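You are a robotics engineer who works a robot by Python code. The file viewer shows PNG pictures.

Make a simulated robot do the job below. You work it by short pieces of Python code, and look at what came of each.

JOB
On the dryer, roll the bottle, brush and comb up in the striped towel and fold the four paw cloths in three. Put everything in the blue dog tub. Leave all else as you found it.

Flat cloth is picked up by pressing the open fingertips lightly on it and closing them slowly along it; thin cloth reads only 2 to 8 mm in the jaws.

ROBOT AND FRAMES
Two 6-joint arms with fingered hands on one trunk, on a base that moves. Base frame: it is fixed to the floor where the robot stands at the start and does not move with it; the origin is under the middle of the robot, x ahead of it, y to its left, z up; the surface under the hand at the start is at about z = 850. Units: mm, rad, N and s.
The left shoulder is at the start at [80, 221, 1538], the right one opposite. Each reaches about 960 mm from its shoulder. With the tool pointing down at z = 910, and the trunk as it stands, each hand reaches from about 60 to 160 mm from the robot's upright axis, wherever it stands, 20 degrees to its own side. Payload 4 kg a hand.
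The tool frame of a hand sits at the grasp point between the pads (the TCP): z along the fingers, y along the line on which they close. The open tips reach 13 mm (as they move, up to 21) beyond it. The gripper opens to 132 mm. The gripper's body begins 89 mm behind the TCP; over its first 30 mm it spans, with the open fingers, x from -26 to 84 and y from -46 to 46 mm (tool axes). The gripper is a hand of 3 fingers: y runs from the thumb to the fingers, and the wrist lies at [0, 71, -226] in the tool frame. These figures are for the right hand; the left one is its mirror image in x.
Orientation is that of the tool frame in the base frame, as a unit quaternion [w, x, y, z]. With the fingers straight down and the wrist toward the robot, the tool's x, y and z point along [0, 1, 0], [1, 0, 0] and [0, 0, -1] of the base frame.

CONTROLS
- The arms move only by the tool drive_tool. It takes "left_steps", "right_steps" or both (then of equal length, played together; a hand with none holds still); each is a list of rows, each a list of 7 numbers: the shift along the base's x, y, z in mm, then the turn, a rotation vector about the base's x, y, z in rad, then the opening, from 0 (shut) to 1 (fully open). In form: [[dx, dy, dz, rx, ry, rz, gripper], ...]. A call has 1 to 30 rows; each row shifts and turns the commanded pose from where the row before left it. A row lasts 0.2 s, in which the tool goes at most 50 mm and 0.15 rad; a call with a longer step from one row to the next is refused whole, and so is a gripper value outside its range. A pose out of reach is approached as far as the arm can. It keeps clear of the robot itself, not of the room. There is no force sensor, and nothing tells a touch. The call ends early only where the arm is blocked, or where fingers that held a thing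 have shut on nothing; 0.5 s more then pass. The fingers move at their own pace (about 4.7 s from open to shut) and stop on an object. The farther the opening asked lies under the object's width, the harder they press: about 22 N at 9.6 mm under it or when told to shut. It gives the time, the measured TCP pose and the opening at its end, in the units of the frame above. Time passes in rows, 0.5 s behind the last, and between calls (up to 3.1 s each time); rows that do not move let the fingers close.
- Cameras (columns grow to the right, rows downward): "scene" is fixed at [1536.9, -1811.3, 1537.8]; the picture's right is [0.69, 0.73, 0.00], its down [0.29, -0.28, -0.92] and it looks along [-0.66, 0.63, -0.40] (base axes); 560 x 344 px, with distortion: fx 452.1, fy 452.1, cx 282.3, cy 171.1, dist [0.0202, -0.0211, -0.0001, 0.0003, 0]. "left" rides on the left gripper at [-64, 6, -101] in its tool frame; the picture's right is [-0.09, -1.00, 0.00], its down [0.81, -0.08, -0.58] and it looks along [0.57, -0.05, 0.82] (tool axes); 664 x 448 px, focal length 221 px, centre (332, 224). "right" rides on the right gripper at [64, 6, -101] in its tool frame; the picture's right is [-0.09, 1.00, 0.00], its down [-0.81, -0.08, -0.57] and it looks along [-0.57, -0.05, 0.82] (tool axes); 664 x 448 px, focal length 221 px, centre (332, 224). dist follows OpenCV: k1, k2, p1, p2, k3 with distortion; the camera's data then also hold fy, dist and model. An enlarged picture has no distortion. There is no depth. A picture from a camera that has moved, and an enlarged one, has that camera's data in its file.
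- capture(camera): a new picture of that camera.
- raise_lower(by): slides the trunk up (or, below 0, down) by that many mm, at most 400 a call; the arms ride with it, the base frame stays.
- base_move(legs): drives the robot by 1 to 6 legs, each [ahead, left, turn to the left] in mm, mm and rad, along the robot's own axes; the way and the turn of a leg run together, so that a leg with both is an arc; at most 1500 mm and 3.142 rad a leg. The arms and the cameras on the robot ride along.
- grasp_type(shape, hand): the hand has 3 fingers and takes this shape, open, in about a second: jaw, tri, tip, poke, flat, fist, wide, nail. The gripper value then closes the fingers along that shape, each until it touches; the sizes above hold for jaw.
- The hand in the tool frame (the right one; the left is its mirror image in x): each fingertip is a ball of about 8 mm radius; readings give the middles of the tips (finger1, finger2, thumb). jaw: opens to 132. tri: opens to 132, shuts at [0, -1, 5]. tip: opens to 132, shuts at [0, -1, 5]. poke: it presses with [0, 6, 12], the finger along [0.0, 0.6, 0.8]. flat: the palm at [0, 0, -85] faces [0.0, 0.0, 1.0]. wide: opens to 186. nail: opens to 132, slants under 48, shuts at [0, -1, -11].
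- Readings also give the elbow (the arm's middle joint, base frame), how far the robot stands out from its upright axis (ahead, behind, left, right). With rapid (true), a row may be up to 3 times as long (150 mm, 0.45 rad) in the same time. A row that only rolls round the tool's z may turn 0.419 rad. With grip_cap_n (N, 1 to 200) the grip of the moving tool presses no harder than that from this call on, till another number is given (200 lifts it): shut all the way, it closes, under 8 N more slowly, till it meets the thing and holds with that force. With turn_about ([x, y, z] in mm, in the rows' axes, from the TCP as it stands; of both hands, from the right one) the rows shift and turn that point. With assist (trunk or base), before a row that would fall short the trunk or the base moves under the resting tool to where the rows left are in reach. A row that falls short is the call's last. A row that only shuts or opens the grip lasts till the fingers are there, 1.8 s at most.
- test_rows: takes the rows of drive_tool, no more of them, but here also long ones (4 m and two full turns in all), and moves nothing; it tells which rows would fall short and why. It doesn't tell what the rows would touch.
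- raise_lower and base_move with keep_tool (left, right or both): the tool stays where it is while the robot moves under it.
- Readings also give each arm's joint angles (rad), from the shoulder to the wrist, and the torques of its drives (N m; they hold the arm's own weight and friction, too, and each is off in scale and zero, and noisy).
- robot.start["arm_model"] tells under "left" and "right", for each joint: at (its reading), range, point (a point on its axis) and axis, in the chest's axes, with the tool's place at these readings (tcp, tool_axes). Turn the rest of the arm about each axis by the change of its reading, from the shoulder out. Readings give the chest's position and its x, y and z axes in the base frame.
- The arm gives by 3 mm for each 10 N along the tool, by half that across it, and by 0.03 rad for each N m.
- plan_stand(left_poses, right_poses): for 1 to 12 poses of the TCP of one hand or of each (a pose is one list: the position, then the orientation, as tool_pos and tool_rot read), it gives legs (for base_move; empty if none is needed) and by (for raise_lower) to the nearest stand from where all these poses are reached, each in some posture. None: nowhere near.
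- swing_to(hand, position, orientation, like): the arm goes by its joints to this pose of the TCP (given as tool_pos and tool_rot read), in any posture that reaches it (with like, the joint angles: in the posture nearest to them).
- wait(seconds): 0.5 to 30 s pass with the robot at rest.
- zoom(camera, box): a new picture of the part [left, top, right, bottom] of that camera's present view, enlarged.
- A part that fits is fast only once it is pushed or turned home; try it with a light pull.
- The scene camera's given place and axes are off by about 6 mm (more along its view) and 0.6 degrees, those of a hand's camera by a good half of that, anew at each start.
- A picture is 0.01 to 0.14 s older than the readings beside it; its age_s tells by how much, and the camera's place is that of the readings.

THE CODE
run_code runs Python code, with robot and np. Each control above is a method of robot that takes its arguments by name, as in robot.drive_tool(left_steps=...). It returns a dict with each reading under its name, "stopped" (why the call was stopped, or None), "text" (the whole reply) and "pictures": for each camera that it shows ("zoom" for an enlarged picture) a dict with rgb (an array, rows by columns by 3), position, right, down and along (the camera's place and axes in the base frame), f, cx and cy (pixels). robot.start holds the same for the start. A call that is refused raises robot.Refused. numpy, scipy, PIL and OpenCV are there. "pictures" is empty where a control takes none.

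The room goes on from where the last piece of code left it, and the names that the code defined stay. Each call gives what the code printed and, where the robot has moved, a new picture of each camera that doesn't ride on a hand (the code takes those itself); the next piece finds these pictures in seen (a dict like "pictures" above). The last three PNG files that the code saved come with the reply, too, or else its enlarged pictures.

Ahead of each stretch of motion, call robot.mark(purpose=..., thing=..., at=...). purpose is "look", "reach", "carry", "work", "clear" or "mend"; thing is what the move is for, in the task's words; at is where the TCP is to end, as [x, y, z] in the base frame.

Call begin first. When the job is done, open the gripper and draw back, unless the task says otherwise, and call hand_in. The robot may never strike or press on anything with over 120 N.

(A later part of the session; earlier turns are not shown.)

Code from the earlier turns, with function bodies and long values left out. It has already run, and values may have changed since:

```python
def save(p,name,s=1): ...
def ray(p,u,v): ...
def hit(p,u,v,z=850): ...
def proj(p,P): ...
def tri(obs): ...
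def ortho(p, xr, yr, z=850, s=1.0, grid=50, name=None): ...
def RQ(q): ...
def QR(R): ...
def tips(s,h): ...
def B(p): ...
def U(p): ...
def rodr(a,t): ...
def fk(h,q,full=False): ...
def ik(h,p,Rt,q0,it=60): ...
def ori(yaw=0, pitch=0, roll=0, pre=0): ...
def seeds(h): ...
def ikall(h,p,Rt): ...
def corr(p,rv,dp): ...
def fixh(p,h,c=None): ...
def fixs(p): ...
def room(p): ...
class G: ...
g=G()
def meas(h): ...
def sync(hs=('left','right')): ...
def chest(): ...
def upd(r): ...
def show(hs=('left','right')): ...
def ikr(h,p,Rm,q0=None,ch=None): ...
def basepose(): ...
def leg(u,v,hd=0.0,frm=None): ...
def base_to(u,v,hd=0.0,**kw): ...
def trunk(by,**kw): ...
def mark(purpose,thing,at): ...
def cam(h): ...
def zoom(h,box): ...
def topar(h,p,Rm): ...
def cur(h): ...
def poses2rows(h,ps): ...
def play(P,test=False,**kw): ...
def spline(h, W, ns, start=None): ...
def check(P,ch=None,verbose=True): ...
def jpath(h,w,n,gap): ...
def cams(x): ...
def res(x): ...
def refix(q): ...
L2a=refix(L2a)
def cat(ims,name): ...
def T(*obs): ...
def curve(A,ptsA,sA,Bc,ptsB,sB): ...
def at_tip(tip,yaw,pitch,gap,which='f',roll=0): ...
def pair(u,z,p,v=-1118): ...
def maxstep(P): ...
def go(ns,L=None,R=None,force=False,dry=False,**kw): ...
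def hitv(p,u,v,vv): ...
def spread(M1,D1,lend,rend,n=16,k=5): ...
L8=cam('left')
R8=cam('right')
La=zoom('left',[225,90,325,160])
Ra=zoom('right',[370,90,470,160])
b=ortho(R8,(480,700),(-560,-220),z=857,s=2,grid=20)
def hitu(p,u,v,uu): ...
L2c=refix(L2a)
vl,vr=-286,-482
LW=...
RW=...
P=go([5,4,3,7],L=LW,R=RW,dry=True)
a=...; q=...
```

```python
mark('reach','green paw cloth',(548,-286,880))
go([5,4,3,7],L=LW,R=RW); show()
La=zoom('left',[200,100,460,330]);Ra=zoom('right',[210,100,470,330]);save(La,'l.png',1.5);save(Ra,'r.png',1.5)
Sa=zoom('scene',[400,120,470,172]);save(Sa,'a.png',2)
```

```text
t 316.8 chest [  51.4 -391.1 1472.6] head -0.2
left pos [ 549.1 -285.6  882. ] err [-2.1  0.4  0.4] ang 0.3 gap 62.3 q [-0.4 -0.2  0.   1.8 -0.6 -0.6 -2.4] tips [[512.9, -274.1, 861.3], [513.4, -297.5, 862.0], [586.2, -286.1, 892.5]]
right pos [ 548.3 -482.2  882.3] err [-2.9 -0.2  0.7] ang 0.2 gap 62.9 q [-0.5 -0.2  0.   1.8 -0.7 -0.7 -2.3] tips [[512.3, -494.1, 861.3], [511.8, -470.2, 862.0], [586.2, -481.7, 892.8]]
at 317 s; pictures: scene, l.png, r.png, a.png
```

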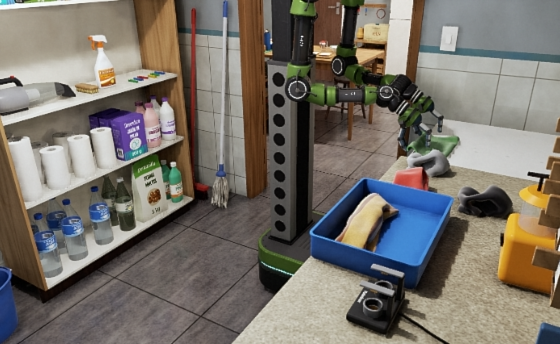

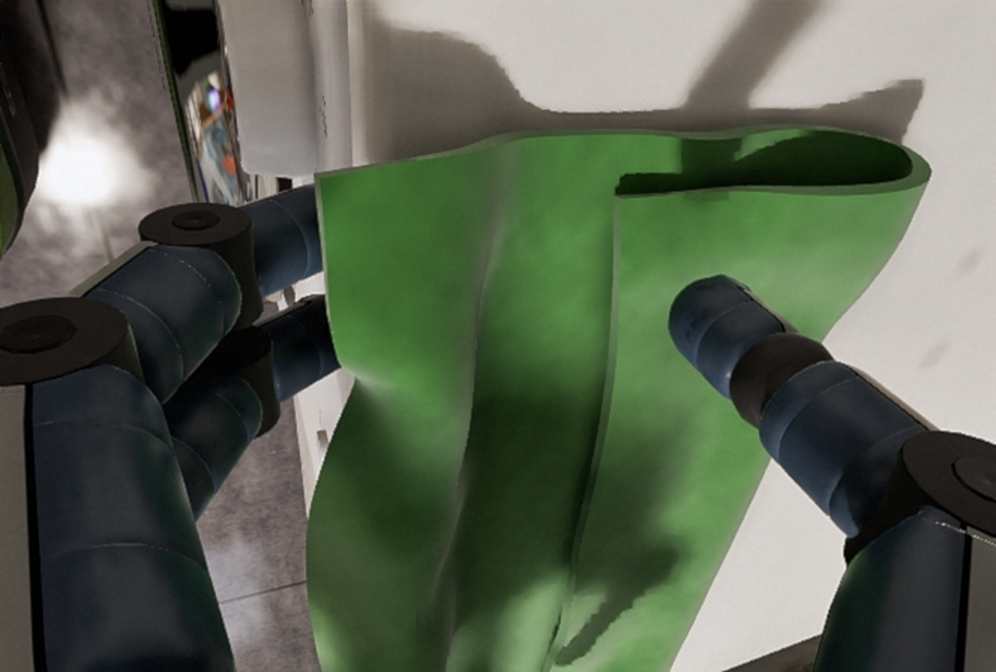

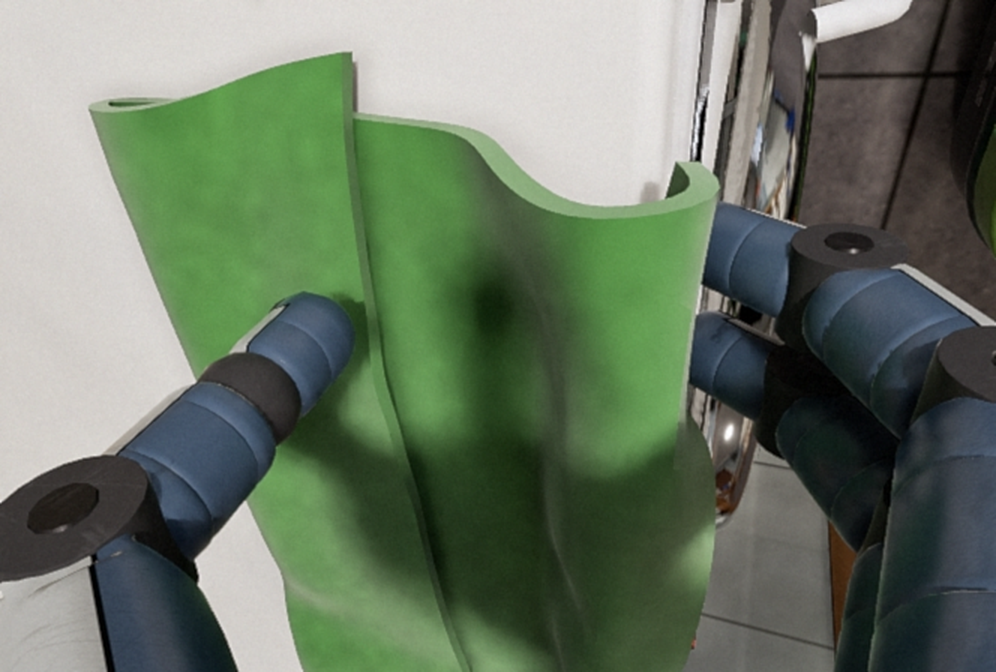

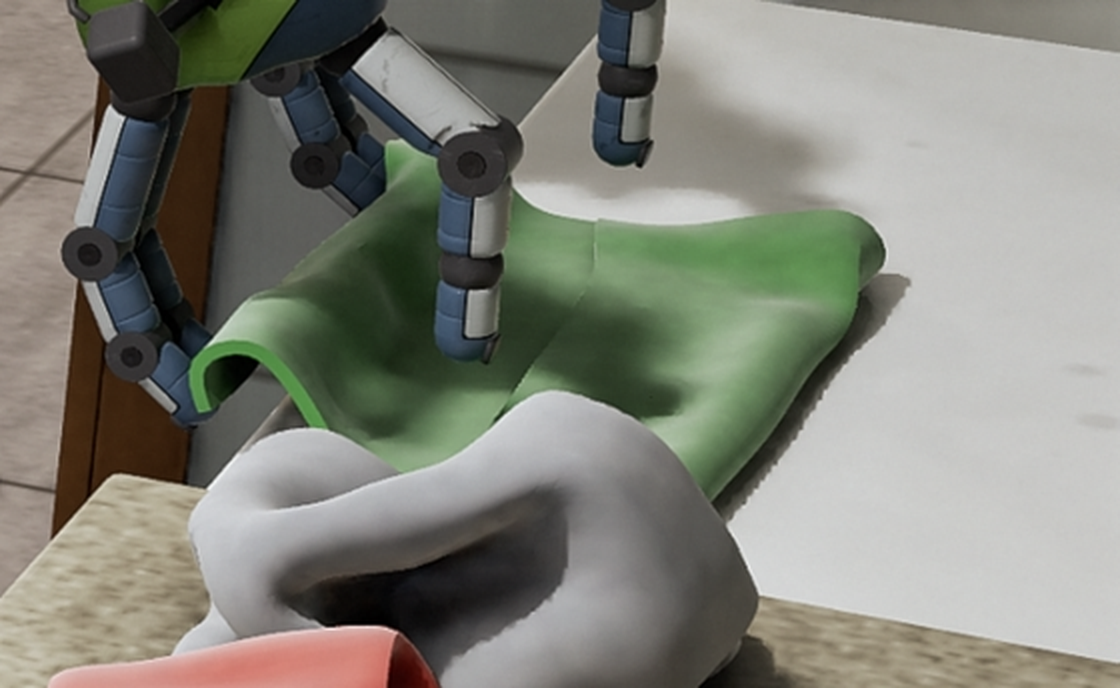

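```python
show('LR') if False else None
import inspect
print(cur('left') if 'left' in g.cmd else g.cmd.keys())
```

```text
[ 551.2 -286.   881.6 -180.    22.    -0.    64. ]
at 317 s; pictures: none, as the robot has not moved
```

```python
show()
pl=cam('left'); pr=cam('right')
save(pl,'l.png',1.5); save(pr,'r.png',1.5)
z=zoom('scene',[400,120,480,175]); save(z,'z.png',1)
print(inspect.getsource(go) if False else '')
```

```text
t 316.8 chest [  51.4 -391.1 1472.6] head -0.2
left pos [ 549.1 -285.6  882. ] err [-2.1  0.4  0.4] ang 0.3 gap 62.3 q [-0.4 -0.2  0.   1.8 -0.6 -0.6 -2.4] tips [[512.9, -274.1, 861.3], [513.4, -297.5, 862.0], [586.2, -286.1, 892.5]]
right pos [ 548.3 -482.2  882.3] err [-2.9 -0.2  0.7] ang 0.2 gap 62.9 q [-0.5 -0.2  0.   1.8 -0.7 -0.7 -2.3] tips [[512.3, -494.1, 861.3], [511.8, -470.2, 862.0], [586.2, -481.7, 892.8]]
at 317 s; pictures: l.png, r.png, z.png
```

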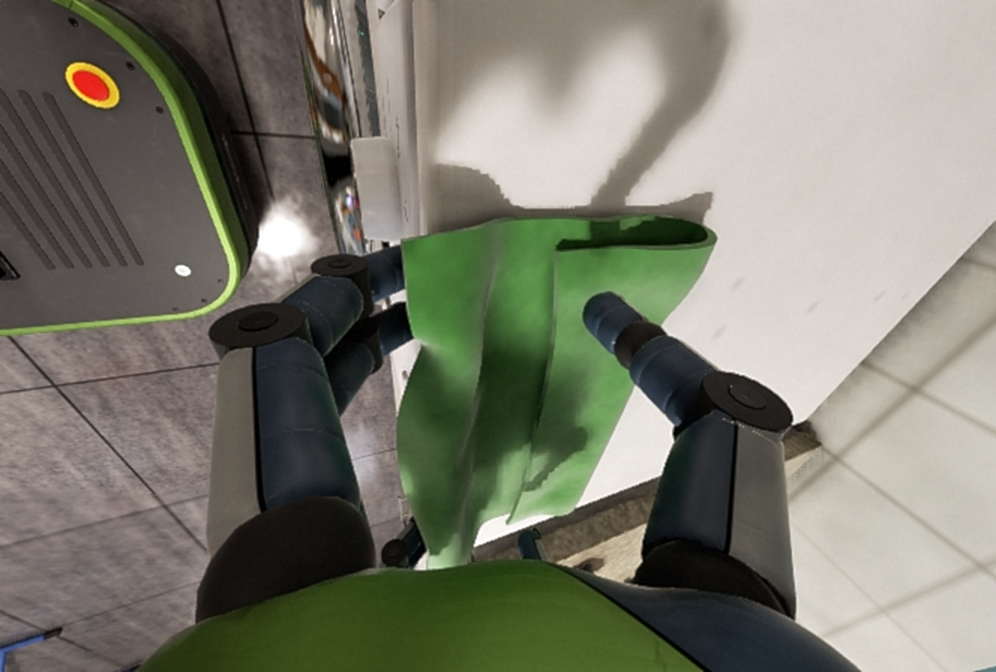

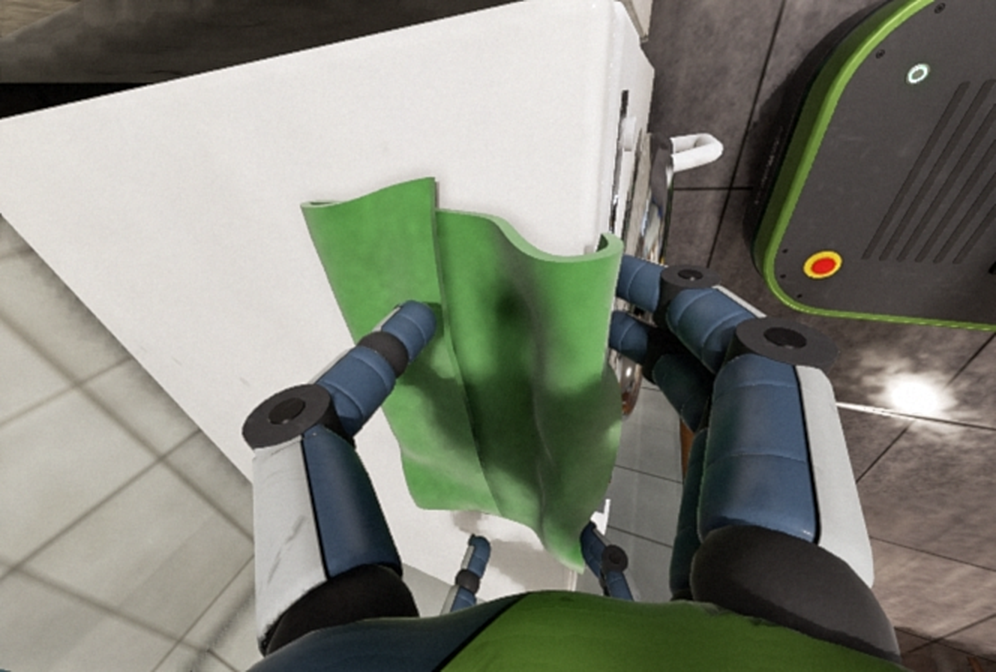

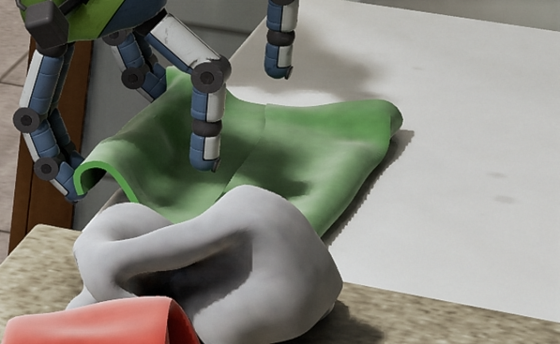

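```python
mark('reach','green paw cloth, near edge',(530,-384,880))
def w(tip,yaw,pitch,gap): return at_tip(tip,yaw,pitch,gap,'f')
Lw=[w((516,vl,865),-180,22,40), w((519,vl,868),-180,20,16), w((520,vl,869),-180,18,0)]
Rw=[w((516,vr,866),180,22,40), w((519,vr,870),180,20,16), w((520,vr,872),180,18,0)]
print(np.round(Lw,1))
go([4,4,5],L=Lw,R=Rw,grip_cap_n=12)
show()
pl=cam('left'); pr=cam('right')
save(pl,'l.png',1.5); save(pr,'r.png',1.5)
z=zoom('scene',[400,120,480,175]); save(z,'z.png',1)
```

```text
[[ 540.1 -286.   880.1 -180.    22.     0.    40. ]
 [ 532.3 -286.   878.2 -180.    20.     0.    16. ]
 [ 526.1 -286.   876.2 -180.    18.     0.     0. ]]
t 319.7 chest [  51.4 -391.1 1472.6] head -0.2
left pos [ 523.9 -285.8  877.2] err [-2.1  0.2  1. ] ang 0.4 gap 6.4 q [-0.4 -0.3  0.   1.9 -0.6 -0.7 -2.4] tips [[516.7, -274.5, 870.6], [518.0, -297.0, 870.7], [534.1, -286.3, 877.5]]
right pos [ 523.  -481.7  880.3] err [-3.   0.3  1.1] ang 0.4 gap 10.6 q [-0.5 -0.3  0.   1.9 -0.6 -0.7 -2.4] tips [[514.1, -494.0, 874.7], [514.9, -469.9, 873.9], [530.8, -481.9, 881.9]]
at 320 s; pictures: scene, l.png, r.png, z.png
```

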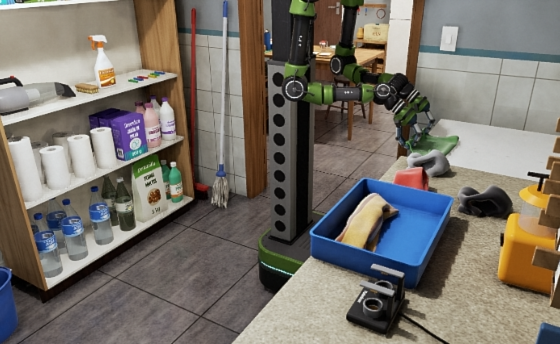

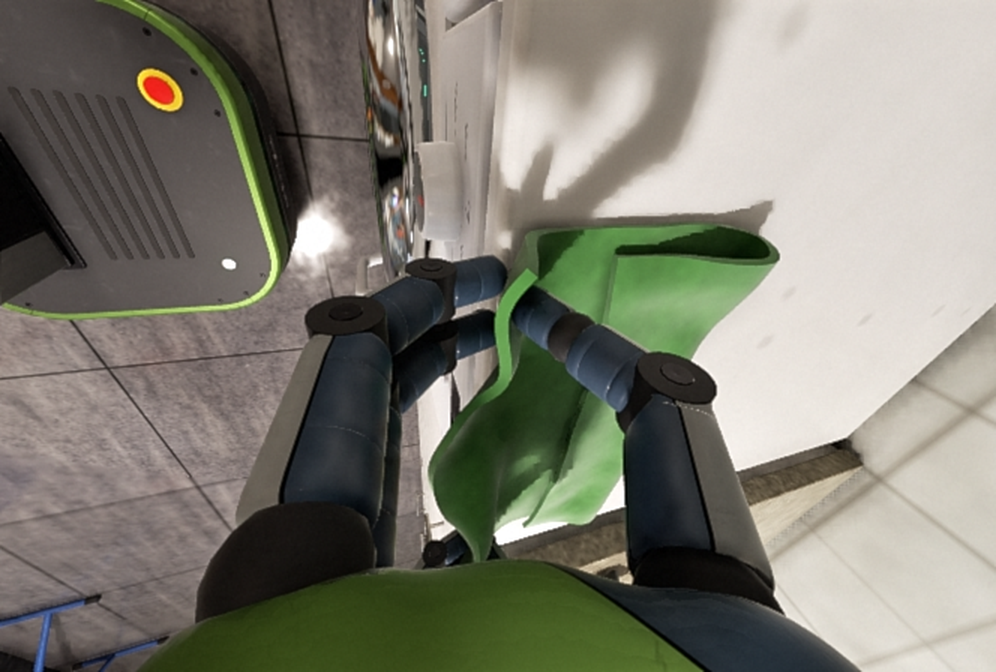

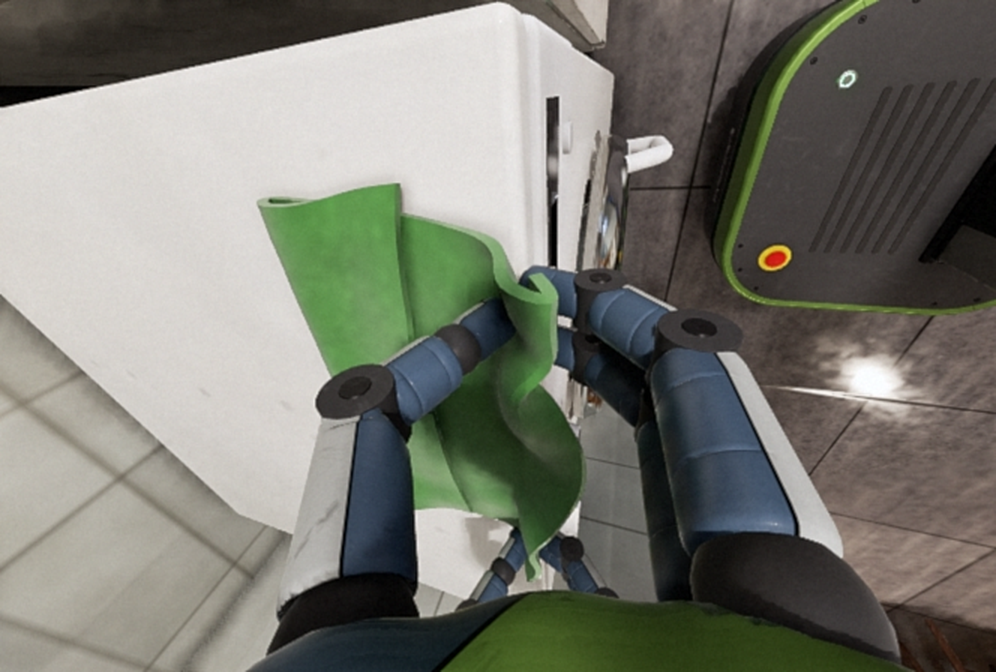

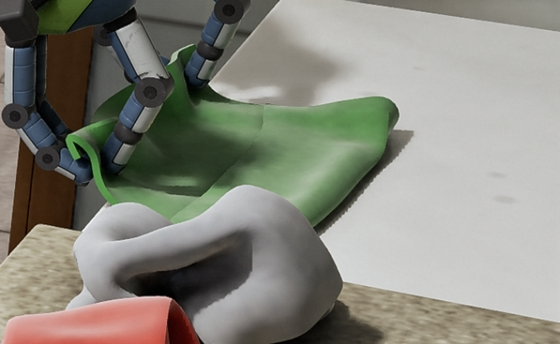

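```python
def at_pinch(p,yaw,pitch,gap=0,roll=0):
    R_=ori(yaw,pitch,roll)
    try: zz=np.array(R_)[:,2]
    except Exception: zz=R_.as_matrix()[:,2]
    return zz
print(type(ori(180,20,0)), at_pinch(None,180,20))
```

```text
<class 'numpy.ndarray'> [ 0.3  0.  -0.9]
at 320 s; pictures: none, as the robot has not moved
```

```python
def at_pinch(p,yaw,pitch,gap=0,roll=0):
    zz=ori(yaw,pitch,roll)[:,2]
    q=np.array(p,float)-5*zz
    return [q[0],q[1],q[2],yaw,pitch,roll,gap]
path=[(538,900,10),(563,917,0),(595,920,-14),(625,908,-27),(648,886,-36)]
Lw=[at_pinch((u+2,vl,z),-180,p) for u,z,p in path]
Rw=[at_pinch((u+2,vr,z),180,p) for u,z,p in path]
r=go([3,2,2,2,3],L=Lw,R=Rw,dry=True)
print(r)
```

```text
left rows 12 step 17.5 rot 0.126 dq 0.23 qend [-0.19, 0.76, 0.0, 0.58, -0.01, -1.27, -2.95]  []
right rows 12 step 17.5 rot 0.126 dq 0.25 qend [-0.22, 0.8, 0.0, 0.51, -0.02, -1.24, -2.92]  []
{'left': [(array([ 528. , -286. ,  881.7]), array([[ 0. , -1. ,  0.3],
       [-1. , -0. ,  0. ],
       [ 0. , -0.3, -1. ]]), 0.0), (array([ 532.7, -286. ,  893.5]), array([[ 0. , -1. ,  0.2],
       [-1. , -0. ,  0. ],
       [ 0. , -0.2, -1. ]]), 0.0), (array([ 539.1, -286. ,  904.9]), array([[ 0. , -1. ,  0.2],
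       [-1. , -0. ,  0. ],
       [ 0. , -0.2, -1. ]]), 0.0), (array([ 550.1, -286. ,  915.1]), array([[ 0. , -1. ,  0.1],
       [-1. , -0. ,  0. ],
       [ 0. , -0.1, -1. ]]), 0.0), (array([ 565., -286.,  922.]), array([[ 0., -1.,  0.],
       [-1., -0.,  0.],
       [ 0.,  0., -1.]]), 0.0), (array([ 581.2, -286. ,  924. ]), array([[ 0. , -1. , -0.1],
       [-1. , -0. ,  0. ],
       [-0. ,  0.1, -1. ]]), 0.0), (array([ 598.2, -286. ,  924.9]), array([[ 0. , -1. , -0.2],
       [-1. , -0. ,  0. ],
       [-0. ,  0.2, -1. ]]), 0.0), (array([ 615.1, -286. ,  920.3]), array([[ 0. , -0.9, -0.4],
       [-1. , -0. ,  0. ],
       [-0. ,  0.4, -0.9]]), 0.0), (array([ 629.3, -286. ,  912.5]), array([[ 0. , -0.9, -0.5],
       [-1. , -0. ,  0. ],
       [-0. ,  0.5, -0.9]]), 0.0), (array([ 640.2, -286. ,  903.7]), array([[ 0. , -0.9, -0.5],
       [-1. , -0. ,  0. ],
       [-0. ,  0.5, -0.9]]), 0.0), (array([ 649.2, -286. ,  894.4]), array([[ 0. , -0.8, -0.6],
       [-1. , -0. , -0. ],
       [-0. ,  0.6, -0.8]]), 0.0), (array([ 652.9, -286. ,  890. ]), array([[ 0. , -0.8, -0.6],
       [-1. , -0. , -0. ],
       [-0. ,  0.6, -0.8]]), 0.0)], 'right': [(array([ 528., -482.,  884.]), array([[-0. , -1. ,  0.3],
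       [-1. ,  0. ,  0. ],
       [-0. , -0.3, -1. ]]), 0.0), (array([ 532.7, -482. ,  894.5]), array([[-0. , -1. ,  0.2],
       [-1. ,  0. ,  0. ],
       [-0. , -0.2, -1. ]]), 0.0), (array([ 539.1, -482. ,  904.9]), array([[-0. , -1. ,  0.2],
       [-1. ,  0. ,  0. ],
       [-0. , -0.2, -1. ]]), 0.0), (array([ 550.1, -482. ,  915. ]), array([[-0. , -1. ,  0.1],
       [-1. ,  0. , -0. ],
       [-0. , -0.1, -1. ]]), 0.0), (array([ 565., -482.,  922.]), array([[-0., -1.,  0.],
       [-1.,  0.,  0.],
       [ 0.,  0., -1.]]), 0.0), (array([ 581.2, -482. ,  924. ]), array([[-0. , -1. , -0.1],
       [-1. ,  0. ,  0. ],
       [ 0. ,  0.1, -1. ]]), 0.0), (array([ 598.2, -482. ,  924.9]), array([[-0. , -1. , -0.2],
       [-1. ,  0. ,  0. ],
       [ 0. ,  0.2, -1. ]]), 0.0), (array([ 615.1, -482. ,  920.3]), array([[-0. , -0.9, -0.4],
       [-1. ,  0. , -0. ],
       [ 0. ,  0.4, -0.9]]), 0.0), (array([ 629.3, -482. ,  912.5]), array([[-0. , -0.9, -0.5],
       [-1. ,  0. ,  0. ],
       [ 0. ,  0.5, -0.9]]), 0.0), (array([ 640.2, -482. ,  903.7]), array([[-0. , -0.9, -0.5],
       [-1. ,  0. ,  0. ],
       [ 0. ,  0.5, -0.9]]), 0.0), (array([ 649.2, -482. ,  894.4]), array([[-0. , -0.8, -0.6],
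       [-1. ,  0. ,  0. ],
       [ 0. ,  0.6, -0.8]]), 0.0), (array([ 652.9, -482. ,  890. ]), array([[-0. , -0.8, -0.6],
       [-1. ,  0. ,  0. ],
       [ 0. ,  0.6, -0.8]]), 0.0)]}
at 320 s; pictures: none, as the robot has not moved
```

```python
mark('work','fold green paw cloth, second fold',(652,-384,890))
path=[(538,900,10),(563,917,0),(595,920,-13),(625,908,-25),(648,886,-33)]
Lw=[at_pinch((u+2,vl,z),-180,p) for u,z,p in path]
Rw=[at_pinch((u+2,vr,z),180,p) for u,z,p in path]
_=go([3,2,2,2,3],L=Lw,R=Rw)
show()
pl=cam('left'); pr=cam('right')
save(pl,'l.png',1.5); save(pr,'r.png',1.5)
z=zoom('scene',[400,120,480,175]); save(z,'z.png',1)
```

```text
t 322.7 chest [  54.8 -391.  1472.6] head -0.2
left pos [ 650.6 -286.   890.3] err [-2.1  0.   0.1] ang 0.1 gap 6.6 q [-0.2  0.6  0.   0.8 -0.  -1.3 -2.9] tips [[641.0, -274.7, 891.8], [641.0, -298.5, 891.6], [657.0, -286.2, 883.9]]
right pos [ 650.7 -482.1  890.5] err [-2.  -0.1  0.3] ang 0.3 gap 8.4 q [-0.2  0.7  0.   0.8 -0.  -1.3 -2.9] tips [[640.0, -494.0, 893.3], [639.9, -470.1, 893.4], [654.9, -482.1, 886.1]]
at 323 s; pictures: scene, l.png, r.png, z.png
```

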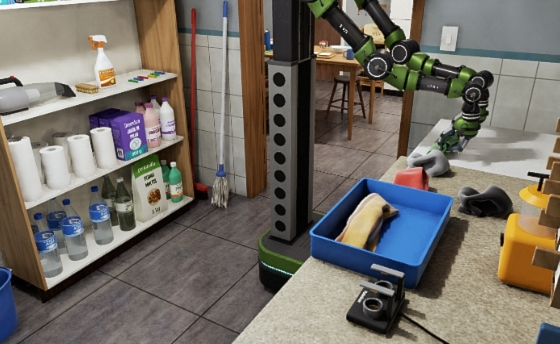

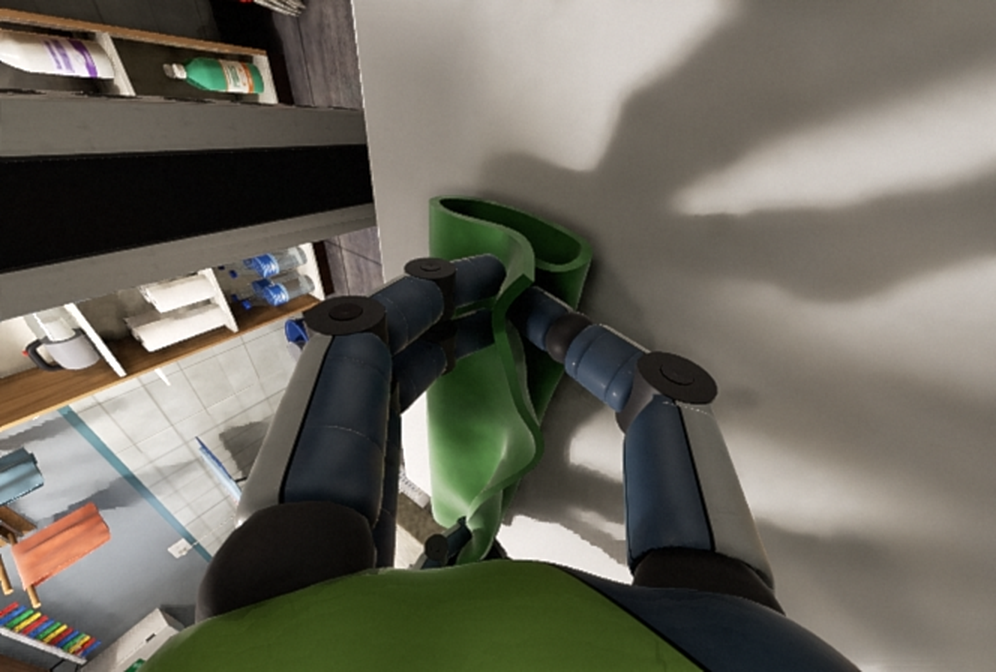

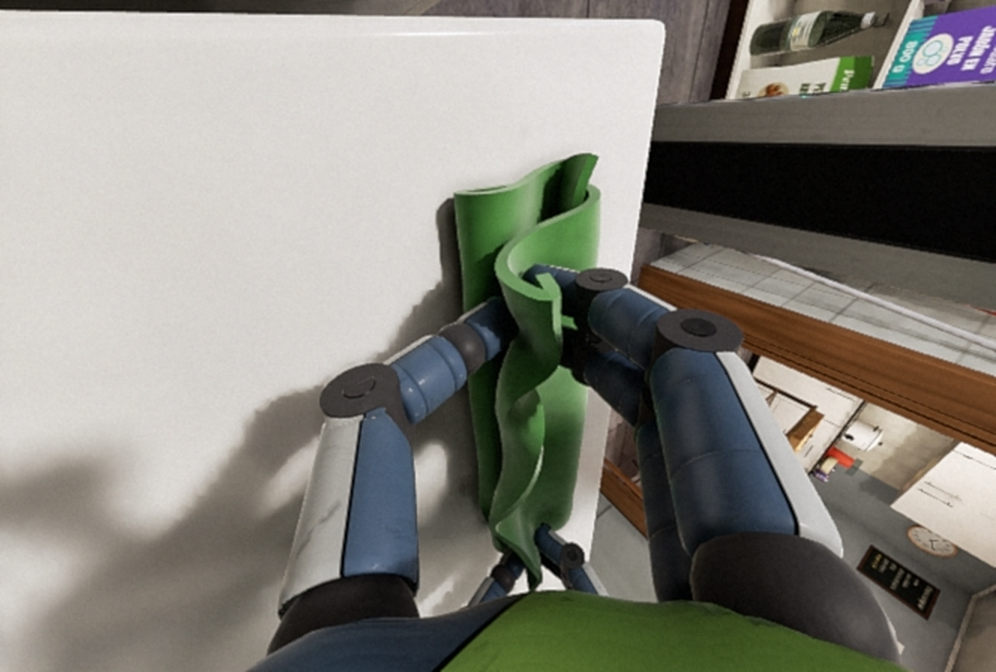

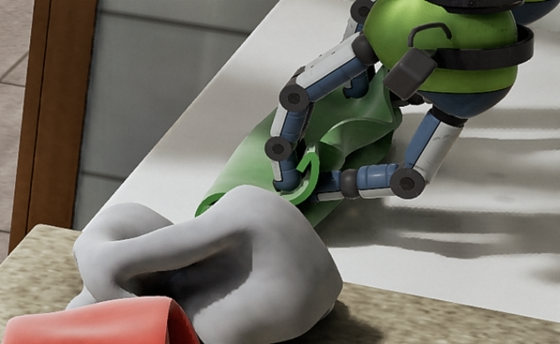

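```python
for nm,p,pts in [('L',pl,[(432,202,860),(590,252,858),(434,330,862),(434,480,862)]),('R',pr,[(598,192,860),(456,195,858),(595,157,862),(590,400,862),(575,510,862),(478,440,858)])]:
    for x,y,zz in pts: print(nm,(x,y),np.round(hit(p,x/1.5,y/1.5,zz),0))
```

```text
L (432, 202) [ 585. -264.  860.]
L (590, 252) [ 665. -266.  858.]
L (434, 330) [ 586. -337.  862.]
L (434, 480) [ 582. -502.  862.]
R (598, 192) [ 577. -508.  860.]
R (456, 195) [ 650. -521.  858.]
R (595, 157) [ 583. -524.  862.]
R (590, 400) [ 572. -365.  862.]
R (575, 510) [ 580. -219.  862.]
R (478, 440) [ 661. -386.  858.]
at 323 s; pictures: none, as the robot has not moved
```

```python
mark('work','fold green paw cloth, lay flap flat',(720,-384,890))
Lw=[at_pinch((650,vl,885),-180,-30), w((643,vl,886),-180,-14,22), w((644,vl,880),-180,4,42), w((656,vl,874),-180,12,46), w((678,vl,873),-180,14,46), w((692,vl,900),-180,10,60)]
Rw=[at_pinch((636,vr,884),180,-30), w((629,vr,886),180,-14,22), w((631,vr,880),180,4,42), w((646,vr,874),180,12,46), w((674,vr,873),180,14,46), w((690,vr,900),180,10,60)]
_=go([2,4,4,2,3,2],L=Lw,R=Rw)
show()
pl=cam('left'); pr=cam('right')
save(pl,'l.png',1.5); save(pr,'r.png',1.5)
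z=zoom('scene',[400,120,480,175]); save(z,'z.png',1)
```

```text
t 326.8 chest [  53.7 -391.1 1472.6] head -0.2
left pos [ 725.7 -285.8  912.8] err [-2.8  0.2  1.3] ang 0.3 gap 59.6 q [-0.2  0.3  0.   1.4 -0.2 -0.8 -2.8] tips [[689.7, -273.8, 900.9], [688.7, -298.0, 901.3], [764.5, -286.1, 916.2]]
right pos [ 723.7 -482.2  912.3] err [-2.9 -0.2  0.8] ang 0.2 gap 59.6 q [-0.3  0.3  0.   1.3 -0.3 -0.8 -2.8] tips [[687.3, -494.3, 900.4], [687.1, -470.5, 900.2], [762.2, -481.5, 914.8]]
at 327 s; pictures: scene, l.png, r.png, z.png
```

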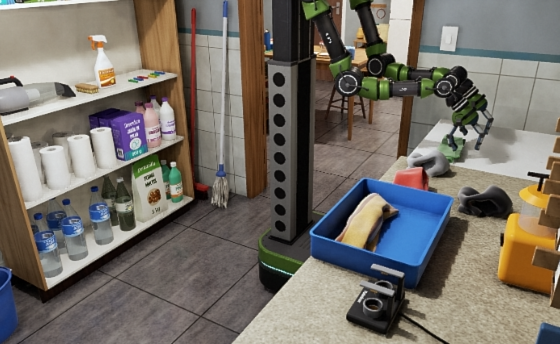

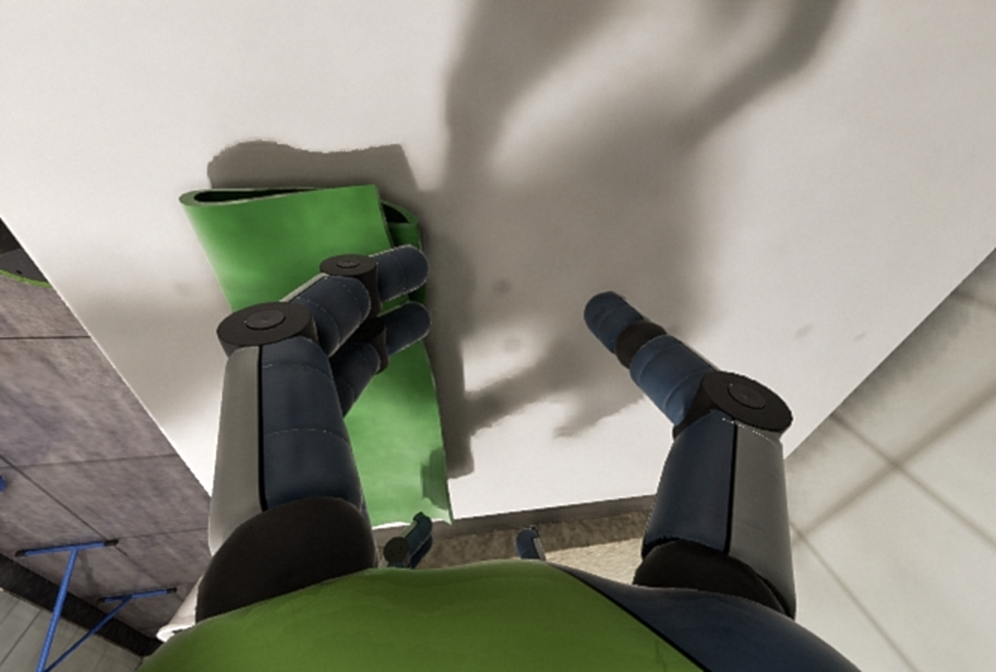

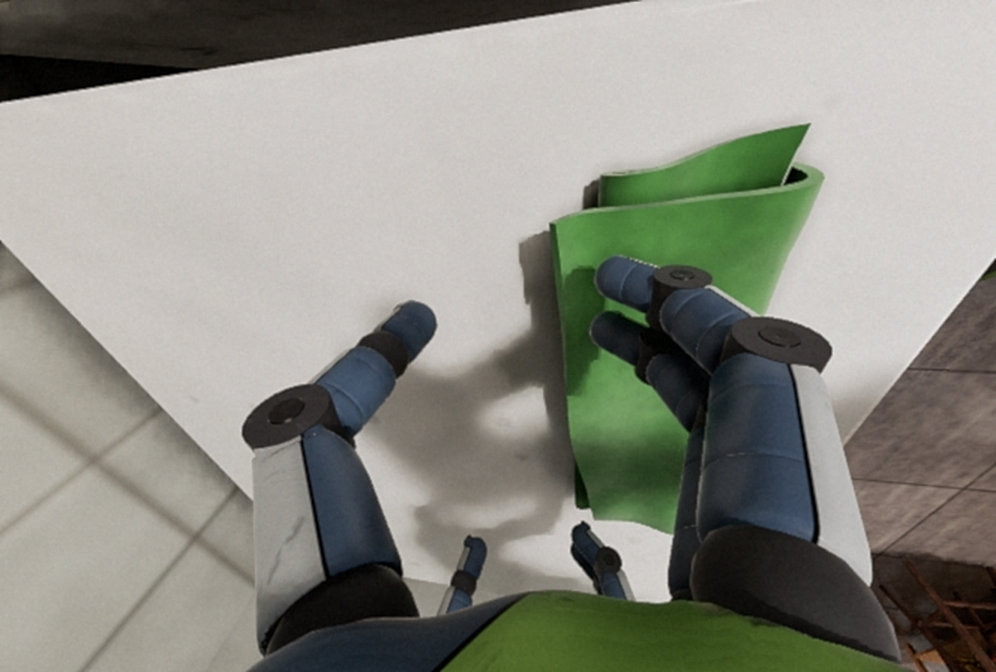

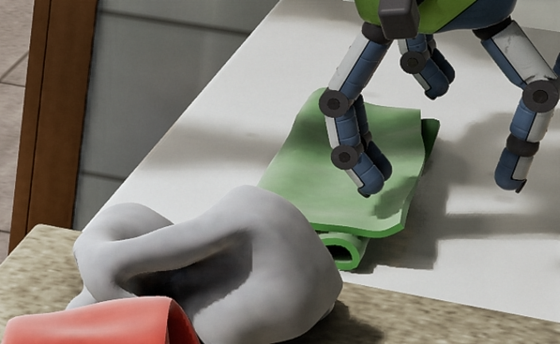

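```python
a=ortho(pl,(540,760),(-560,-220),z=865,s=2.5,grid=20,name='ol.png')
b=ortho(pr,(540,760),(-560,-220),z=865,s=2.5,grid=20,name='or.png')
for nm,p,pts in [('L',pl,[(181,199,860),(377,186,872),(416,215,858),(452,520,868)]),('R',pr,[(823,176,860),(809,125,864),(602,176,858),(553,222,872),(577,505,858),(590,517,872)])]:
    for x,y,zz in pts: print(nm,(x,y),np.round(hit(p,x/1.5,y/1.5,zz),0))
print(T((pl,452,520,1.5),(pr,553,222,1.5)), T((pl,377,186,1.5),(pr,590,517,1.5)))
```

```text
L (181, 199) [ 601. -265.  860.]
L (377, 186) [ 677. -253.  872.]
L (416, 215) [ 691. -267.  858.]
L (452, 520) [ 710. -532.  868.]
R (823, 176) [ 612. -514.  860.]
R (809, 125) [ 625. -531.  864.]
R (602, 176) [ 692. -519.  858.]
R (553, 222) [ 711. -505.  872.]
R (577, 505) [ 691. -257.  858.]
R (590, 517) [ 682. -267.  872.]
[ 710.2 -507.1  880.     0.9] [ 678.5 -254.2  866.     2.2]
at 327 s; pictures: ol.png, or.png
```

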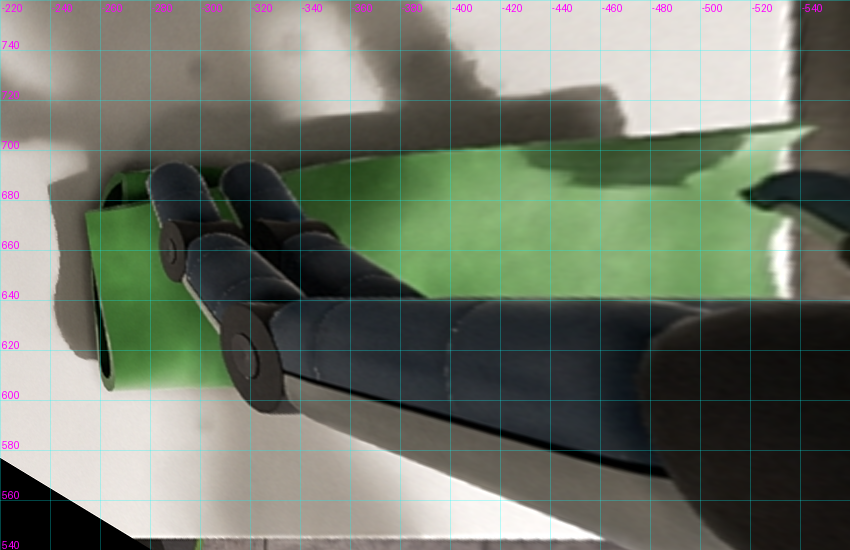

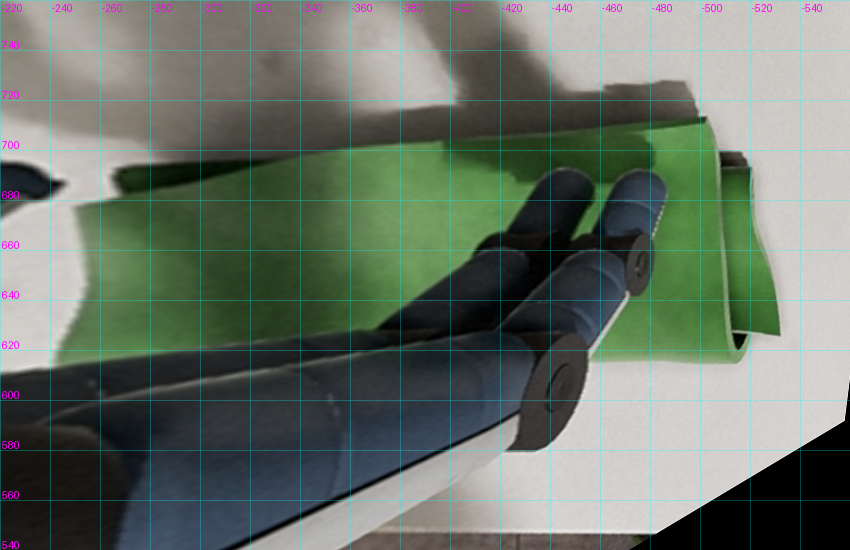

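```python
def wt(tip,yaw,pitch,gap): return at_tip(tip,yaw,pitch,gap,'t')
vl,vr=-297,-475
def slide(u0,v,yaw):
    return [wt((u0+45,v,905),yaw,2,60), wt((u0+3,v,886),yaw,-2,60), wt((u0,v,869.5),yaw,-2,60), wt((590,v,869.5),yaw,0,60), wt((560,v,869.5),yaw,16,58), wt((540,v,869.5),yaw,32,54)]
Lw=slide(645,vl,-180); Rw=slide(654,vr,180)
print(np.round(Lw,0))
mark('reach','folded green paw cloth',(607,-386,873))
_=go([3,2,3],L=Lw[:3],R=Rw[:3],dry=True)
_=go([3,2,3,3,3,3],L=Lw,R=Rw,dry=True)
```

```text
[[ 651. -297.  908. -180.    2.    0.   60.]
 [ 610. -297.  891. -180.   -2.    0.   60.]
 [ 607. -297.  875. -180.   -2.    0.   60.]
 [ 552. -297.  874. -180.    0.    0.   60.]
 [ 523. -297.  863. -180.   16.    0.   58.]
 [ 508. -297.  854. -180.   32.    0.   54.]]
left rows 8 step 32.5 rot 0.058 dq 0.09 qend [-0.29, 0.14, 0.0, 1.53, -0.21, -1.04, -2.8]  []
right rows 8 step 27.3 rot 0.058 dq 0.09 qend [-0.32, 0.17, 0.0, 1.49, -0.22, -1.03, -2.78]  []
left rows 17 step 32.5 rot 0.114 dq 0.31 qend [-0.56, -0.35, 0.0, 1.74, -1.27, -0.57, -1.72]  []
right rows 17 step 27.5 rot 0.114 dq 0.30 qend [-0.61, -0.34, 0.0, 1.73, -1.27, -0.6, -1.72]  []
at 327 s; pictures: none, as the robot has not moved
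```

```python
mark('work','slide folded green paw cloth to the edge',(508,-386,854))
_=go([3,2,3,3,3,3],L=Lw,R=Rw)
show()
pl=cam('left'); pr=cam('right')
save(pl,'l.png',1.5); save(pr,'r.png',1.5)
z=zoom('scene',[390,120,470,175]); save(z,'z.png',1)
```

```text
t 330.9 chest [  51.  -391.1 1472.6] head -0.2
left pos [ 505.4 -296.9  855.4] err [-2.4  0.1  1.3] ang 0.3 gap 53.7 q [-0.6 -0.4  0.   1.8 -1.3 -0.6 -1.7] tips [[478.1, -285.4, 832.3], [478.8, -308.6, 832.1], [538.2, -296.7, 871.6]]
right pos [ 505.  -474.9  855.6] err [-2.8  0.1  1.5] ang 0.4 gap 53.7 q [-0.6 -0.3  0.   1.7 -1.3 -0.6 -1.7] tips [[478.1, -487.3, 832.7], [478.1, -462.9, 832.8], [538.0, -474.6, 871.4]]
at 331 s; pictures: scene, l.png, r.png, z.png
```

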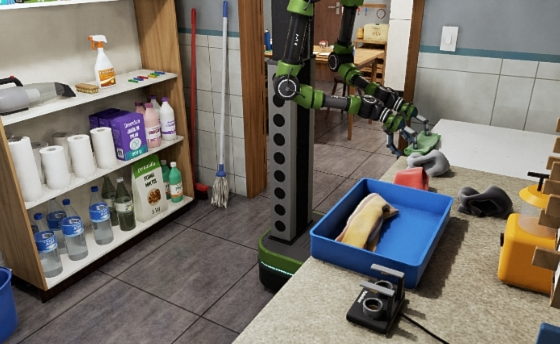

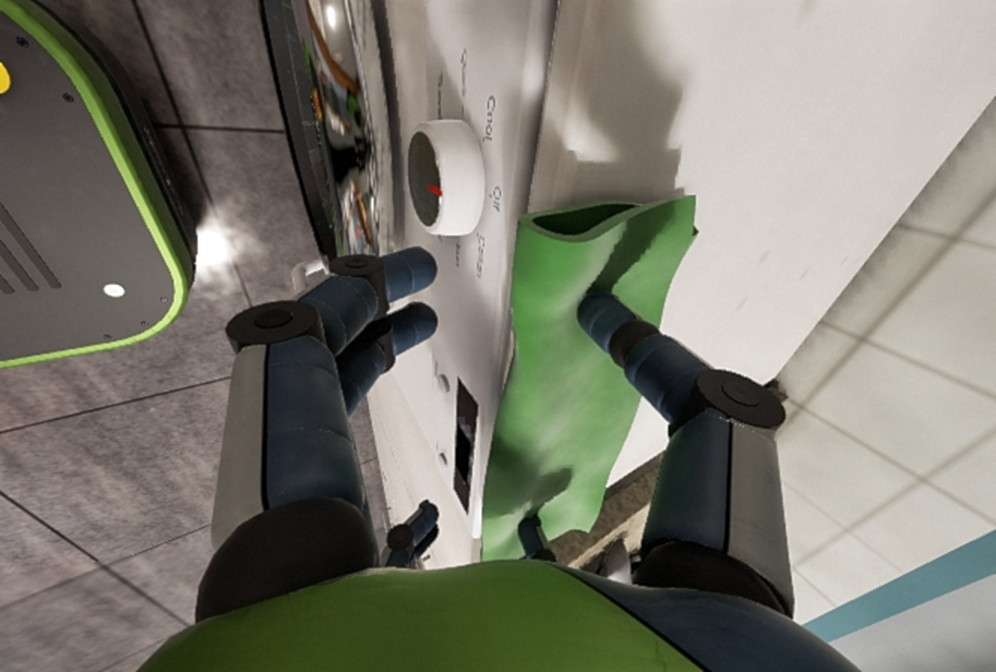

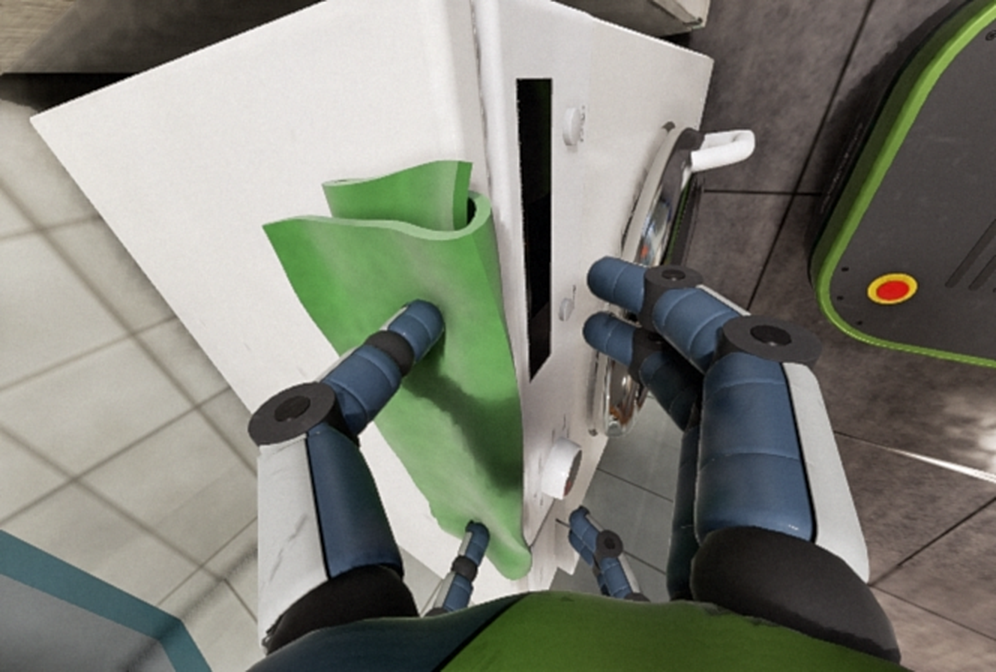

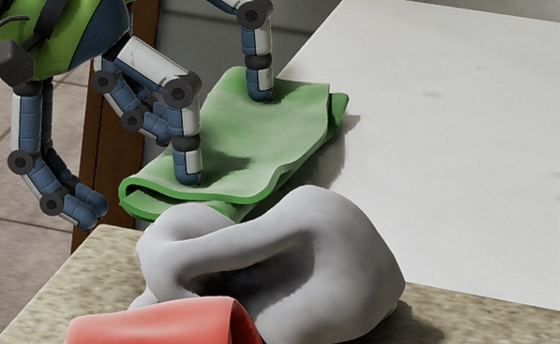

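```python
for nm,p,pts in [('L',pl,[(518,222,860),(513,300,860),(694,196,868),(696,232,858)]),('R',pr,[(490,212,860),(500,300,860),(264,227,874),(324,183,858),(470,163,858)])]:
    for x,y,zz in pts: print(nm,(x,y),np.round(hit(p,x/1.5,y/1.5,zz),0))
print(T((pr,264,227,1.5),(z,265,196,1)))
print(T((pr,490,212,1.5),(z,121,195,1)))
```

```text
L (518, 222) [ 500. -261.  860.]
L (513, 300) [ 502. -288.  860.]
L (694, 196) [ 574. -255.  868.]
L (696, 232) [ 607. -275.  858.]
R (490, 212) [ 508. -514.  860.]
R (500, 300) [ 508. -484.  860.]
R (264, 227) [ 622. -504.  874.]
R (324, 183) [ 590. -520.  858.]
R (470, 163) [ 515. -527.  858.]
[ 595.2 -510.7  882.1    2.6]
[ 506.6 -514.6  863.9    0.8]
at 331 s; pictures: none, as the robot has not moved
```

```python
mark('reach','folded green paw cloth, near fold',(523,-386,866))
def clampw(v,yaw,ut):
    return [wt((ut,v,869),yaw,40,38), wt((ut,v,869),yaw,47,24), wt((ut-1,v,871),yaw,48,10), at_pinch((ut-10,v,861),yaw,48,0)]
Lw=clampw(vl,-180,538); Rw=clampw(vr,180,536)
print(np.round(Lw,1))
_=go([3,3,3,4],L=Lw,R=Rw,grip_cap_n=10)
show()
pl=cam('left'); pr=cam('right')
save(pl,'l.png',1.5); save(pr,'r.png',1.5)
z=zoom('scene',[390,120,470,175]); save(z,'z.png',1)
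```

```text
[[ 514.4 -297.   854.4 -180.    40.     0.    38. ]
 [ 521.1 -297.   856.7 -180.    47.     0.    24. ]
 [ 525.  -297.   863.6 -180.    48.     0.    10. ]
 [ 524.3 -297.   864.3 -180.    48.     0.     0. ]]
t 334.2 chest [  50.8 -391.1 1472.6] head -0.2
left pos [ 522.  -296.4  865.2] err [-2.3  0.6  0.9] ang 0.2 gap 11.7 q [-0.6 -0.4  0.   1.6 -1.9 -0.7 -1.1] tips [[516.9, -284.0, 853.9], [518.0, -308.3, 854.7], [532.5, -296.8, 872.4]]
right pos [ 519.3 -474.9  865.3] err [-3.   0.1  1. ] ang 0.1 gap 11.7 q [-0.7 -0.3  0.   1.6 -1.9 -0.7 -1.1] tips [[513.8, -487.2, 853.1], [515.7, -462.7, 855.5], [529.7, -475.2, 872.7]]
at 334 s; pictures: scene, l.png, r.png, z.png
```

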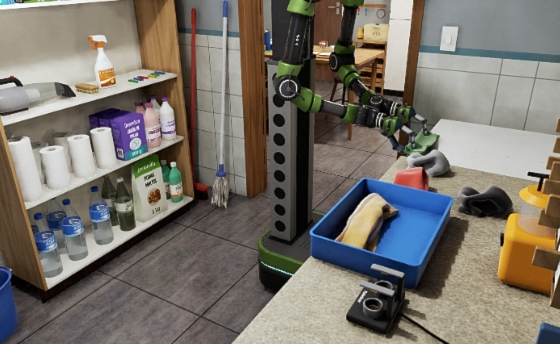

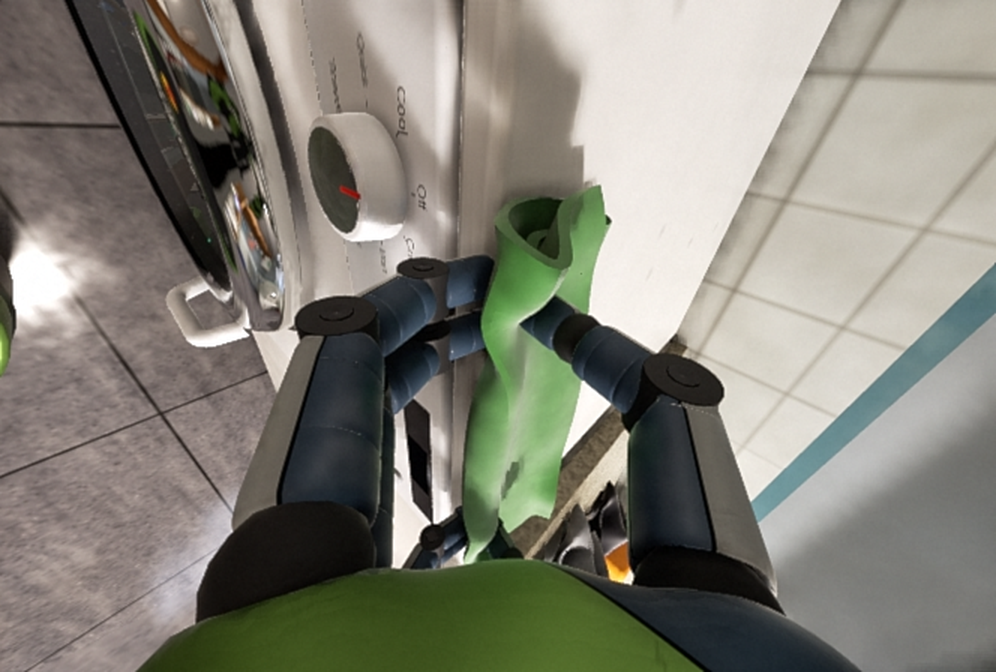

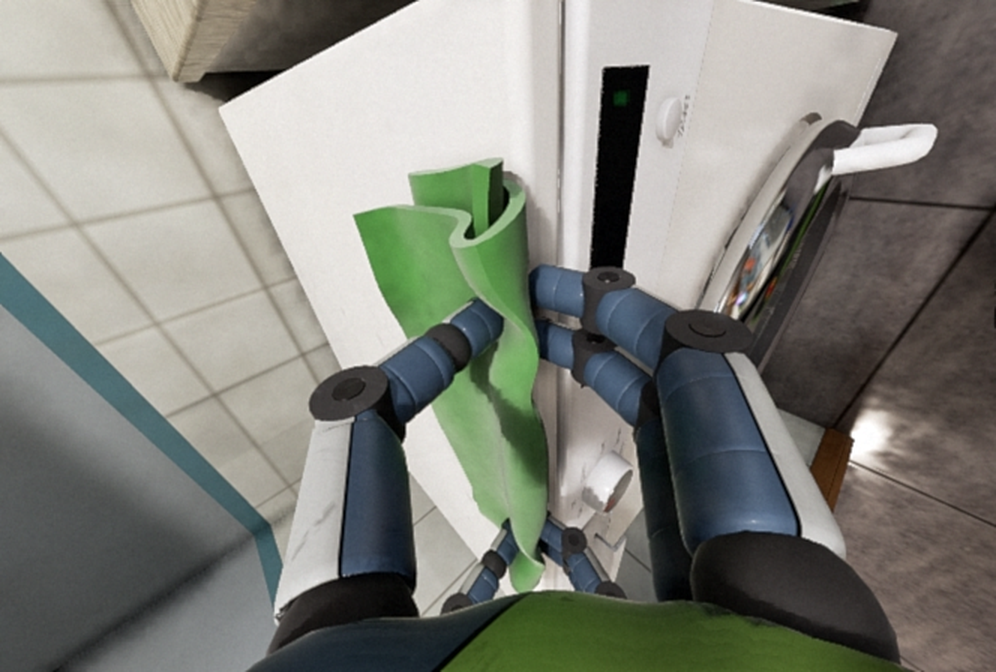

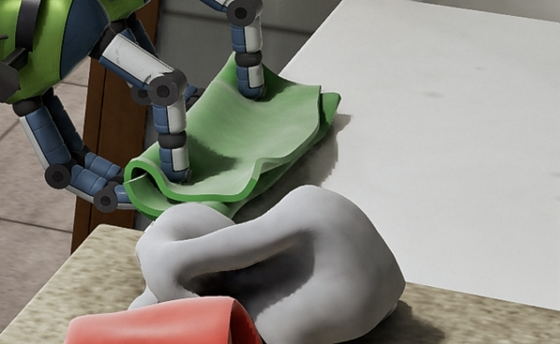

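```python
mark('carry','folded green paw cloth to the blue dog tub',(720,-1176,940))
Lw=[[528,vl,895,-180,48,0,0],[590,vl,990,-180,48,0,0],[670,vl,1060,-180,48,0,0]]
Rw=[[527,vr,895,180,48,0,0],[590,vr,990,180,48,0,0],[670,vr,1060,180,48,0,0]]
_=go([3,4,4],L=Lw,R=Rw)
show()
pl=cam('left'); pr=cam('right')
save(pl,'l.png',1.5); save(pr,'r.png',1.5)
z=zoom('scene',[400,70,500,135]); save(z,'z.png',1)
```

```text
t 337.0 chest [  51.9 -391.  1472.6] head -0.2
left pos [ 668.1 -296.3 1060.7] err [-1.9  0.7  0.7] ang 0.2 gap 11.7 q [-0.4 -0.1  0.   2.  -0.9 -0.5 -2.3] tips [[663.6, -285.0, 1050.7], [664.1, -308.2, 1050.1], [678.6, -296.7, 1067.9]]
right pos [ 667.  -475.5 1060.7] err [-3.  -0.5  0.7] ang 0.1 gap 11.4 q [-0.4 -0.1  0.   1.9 -0.9 -0.5 -2.3] tips [[662.2, -487.7, 1049.3], [663.4, -463.3, 1050.9], [677.5, -475.8, 1068.1]]
at 338 s; pictures: scene, l.png, r.png, z.png
```

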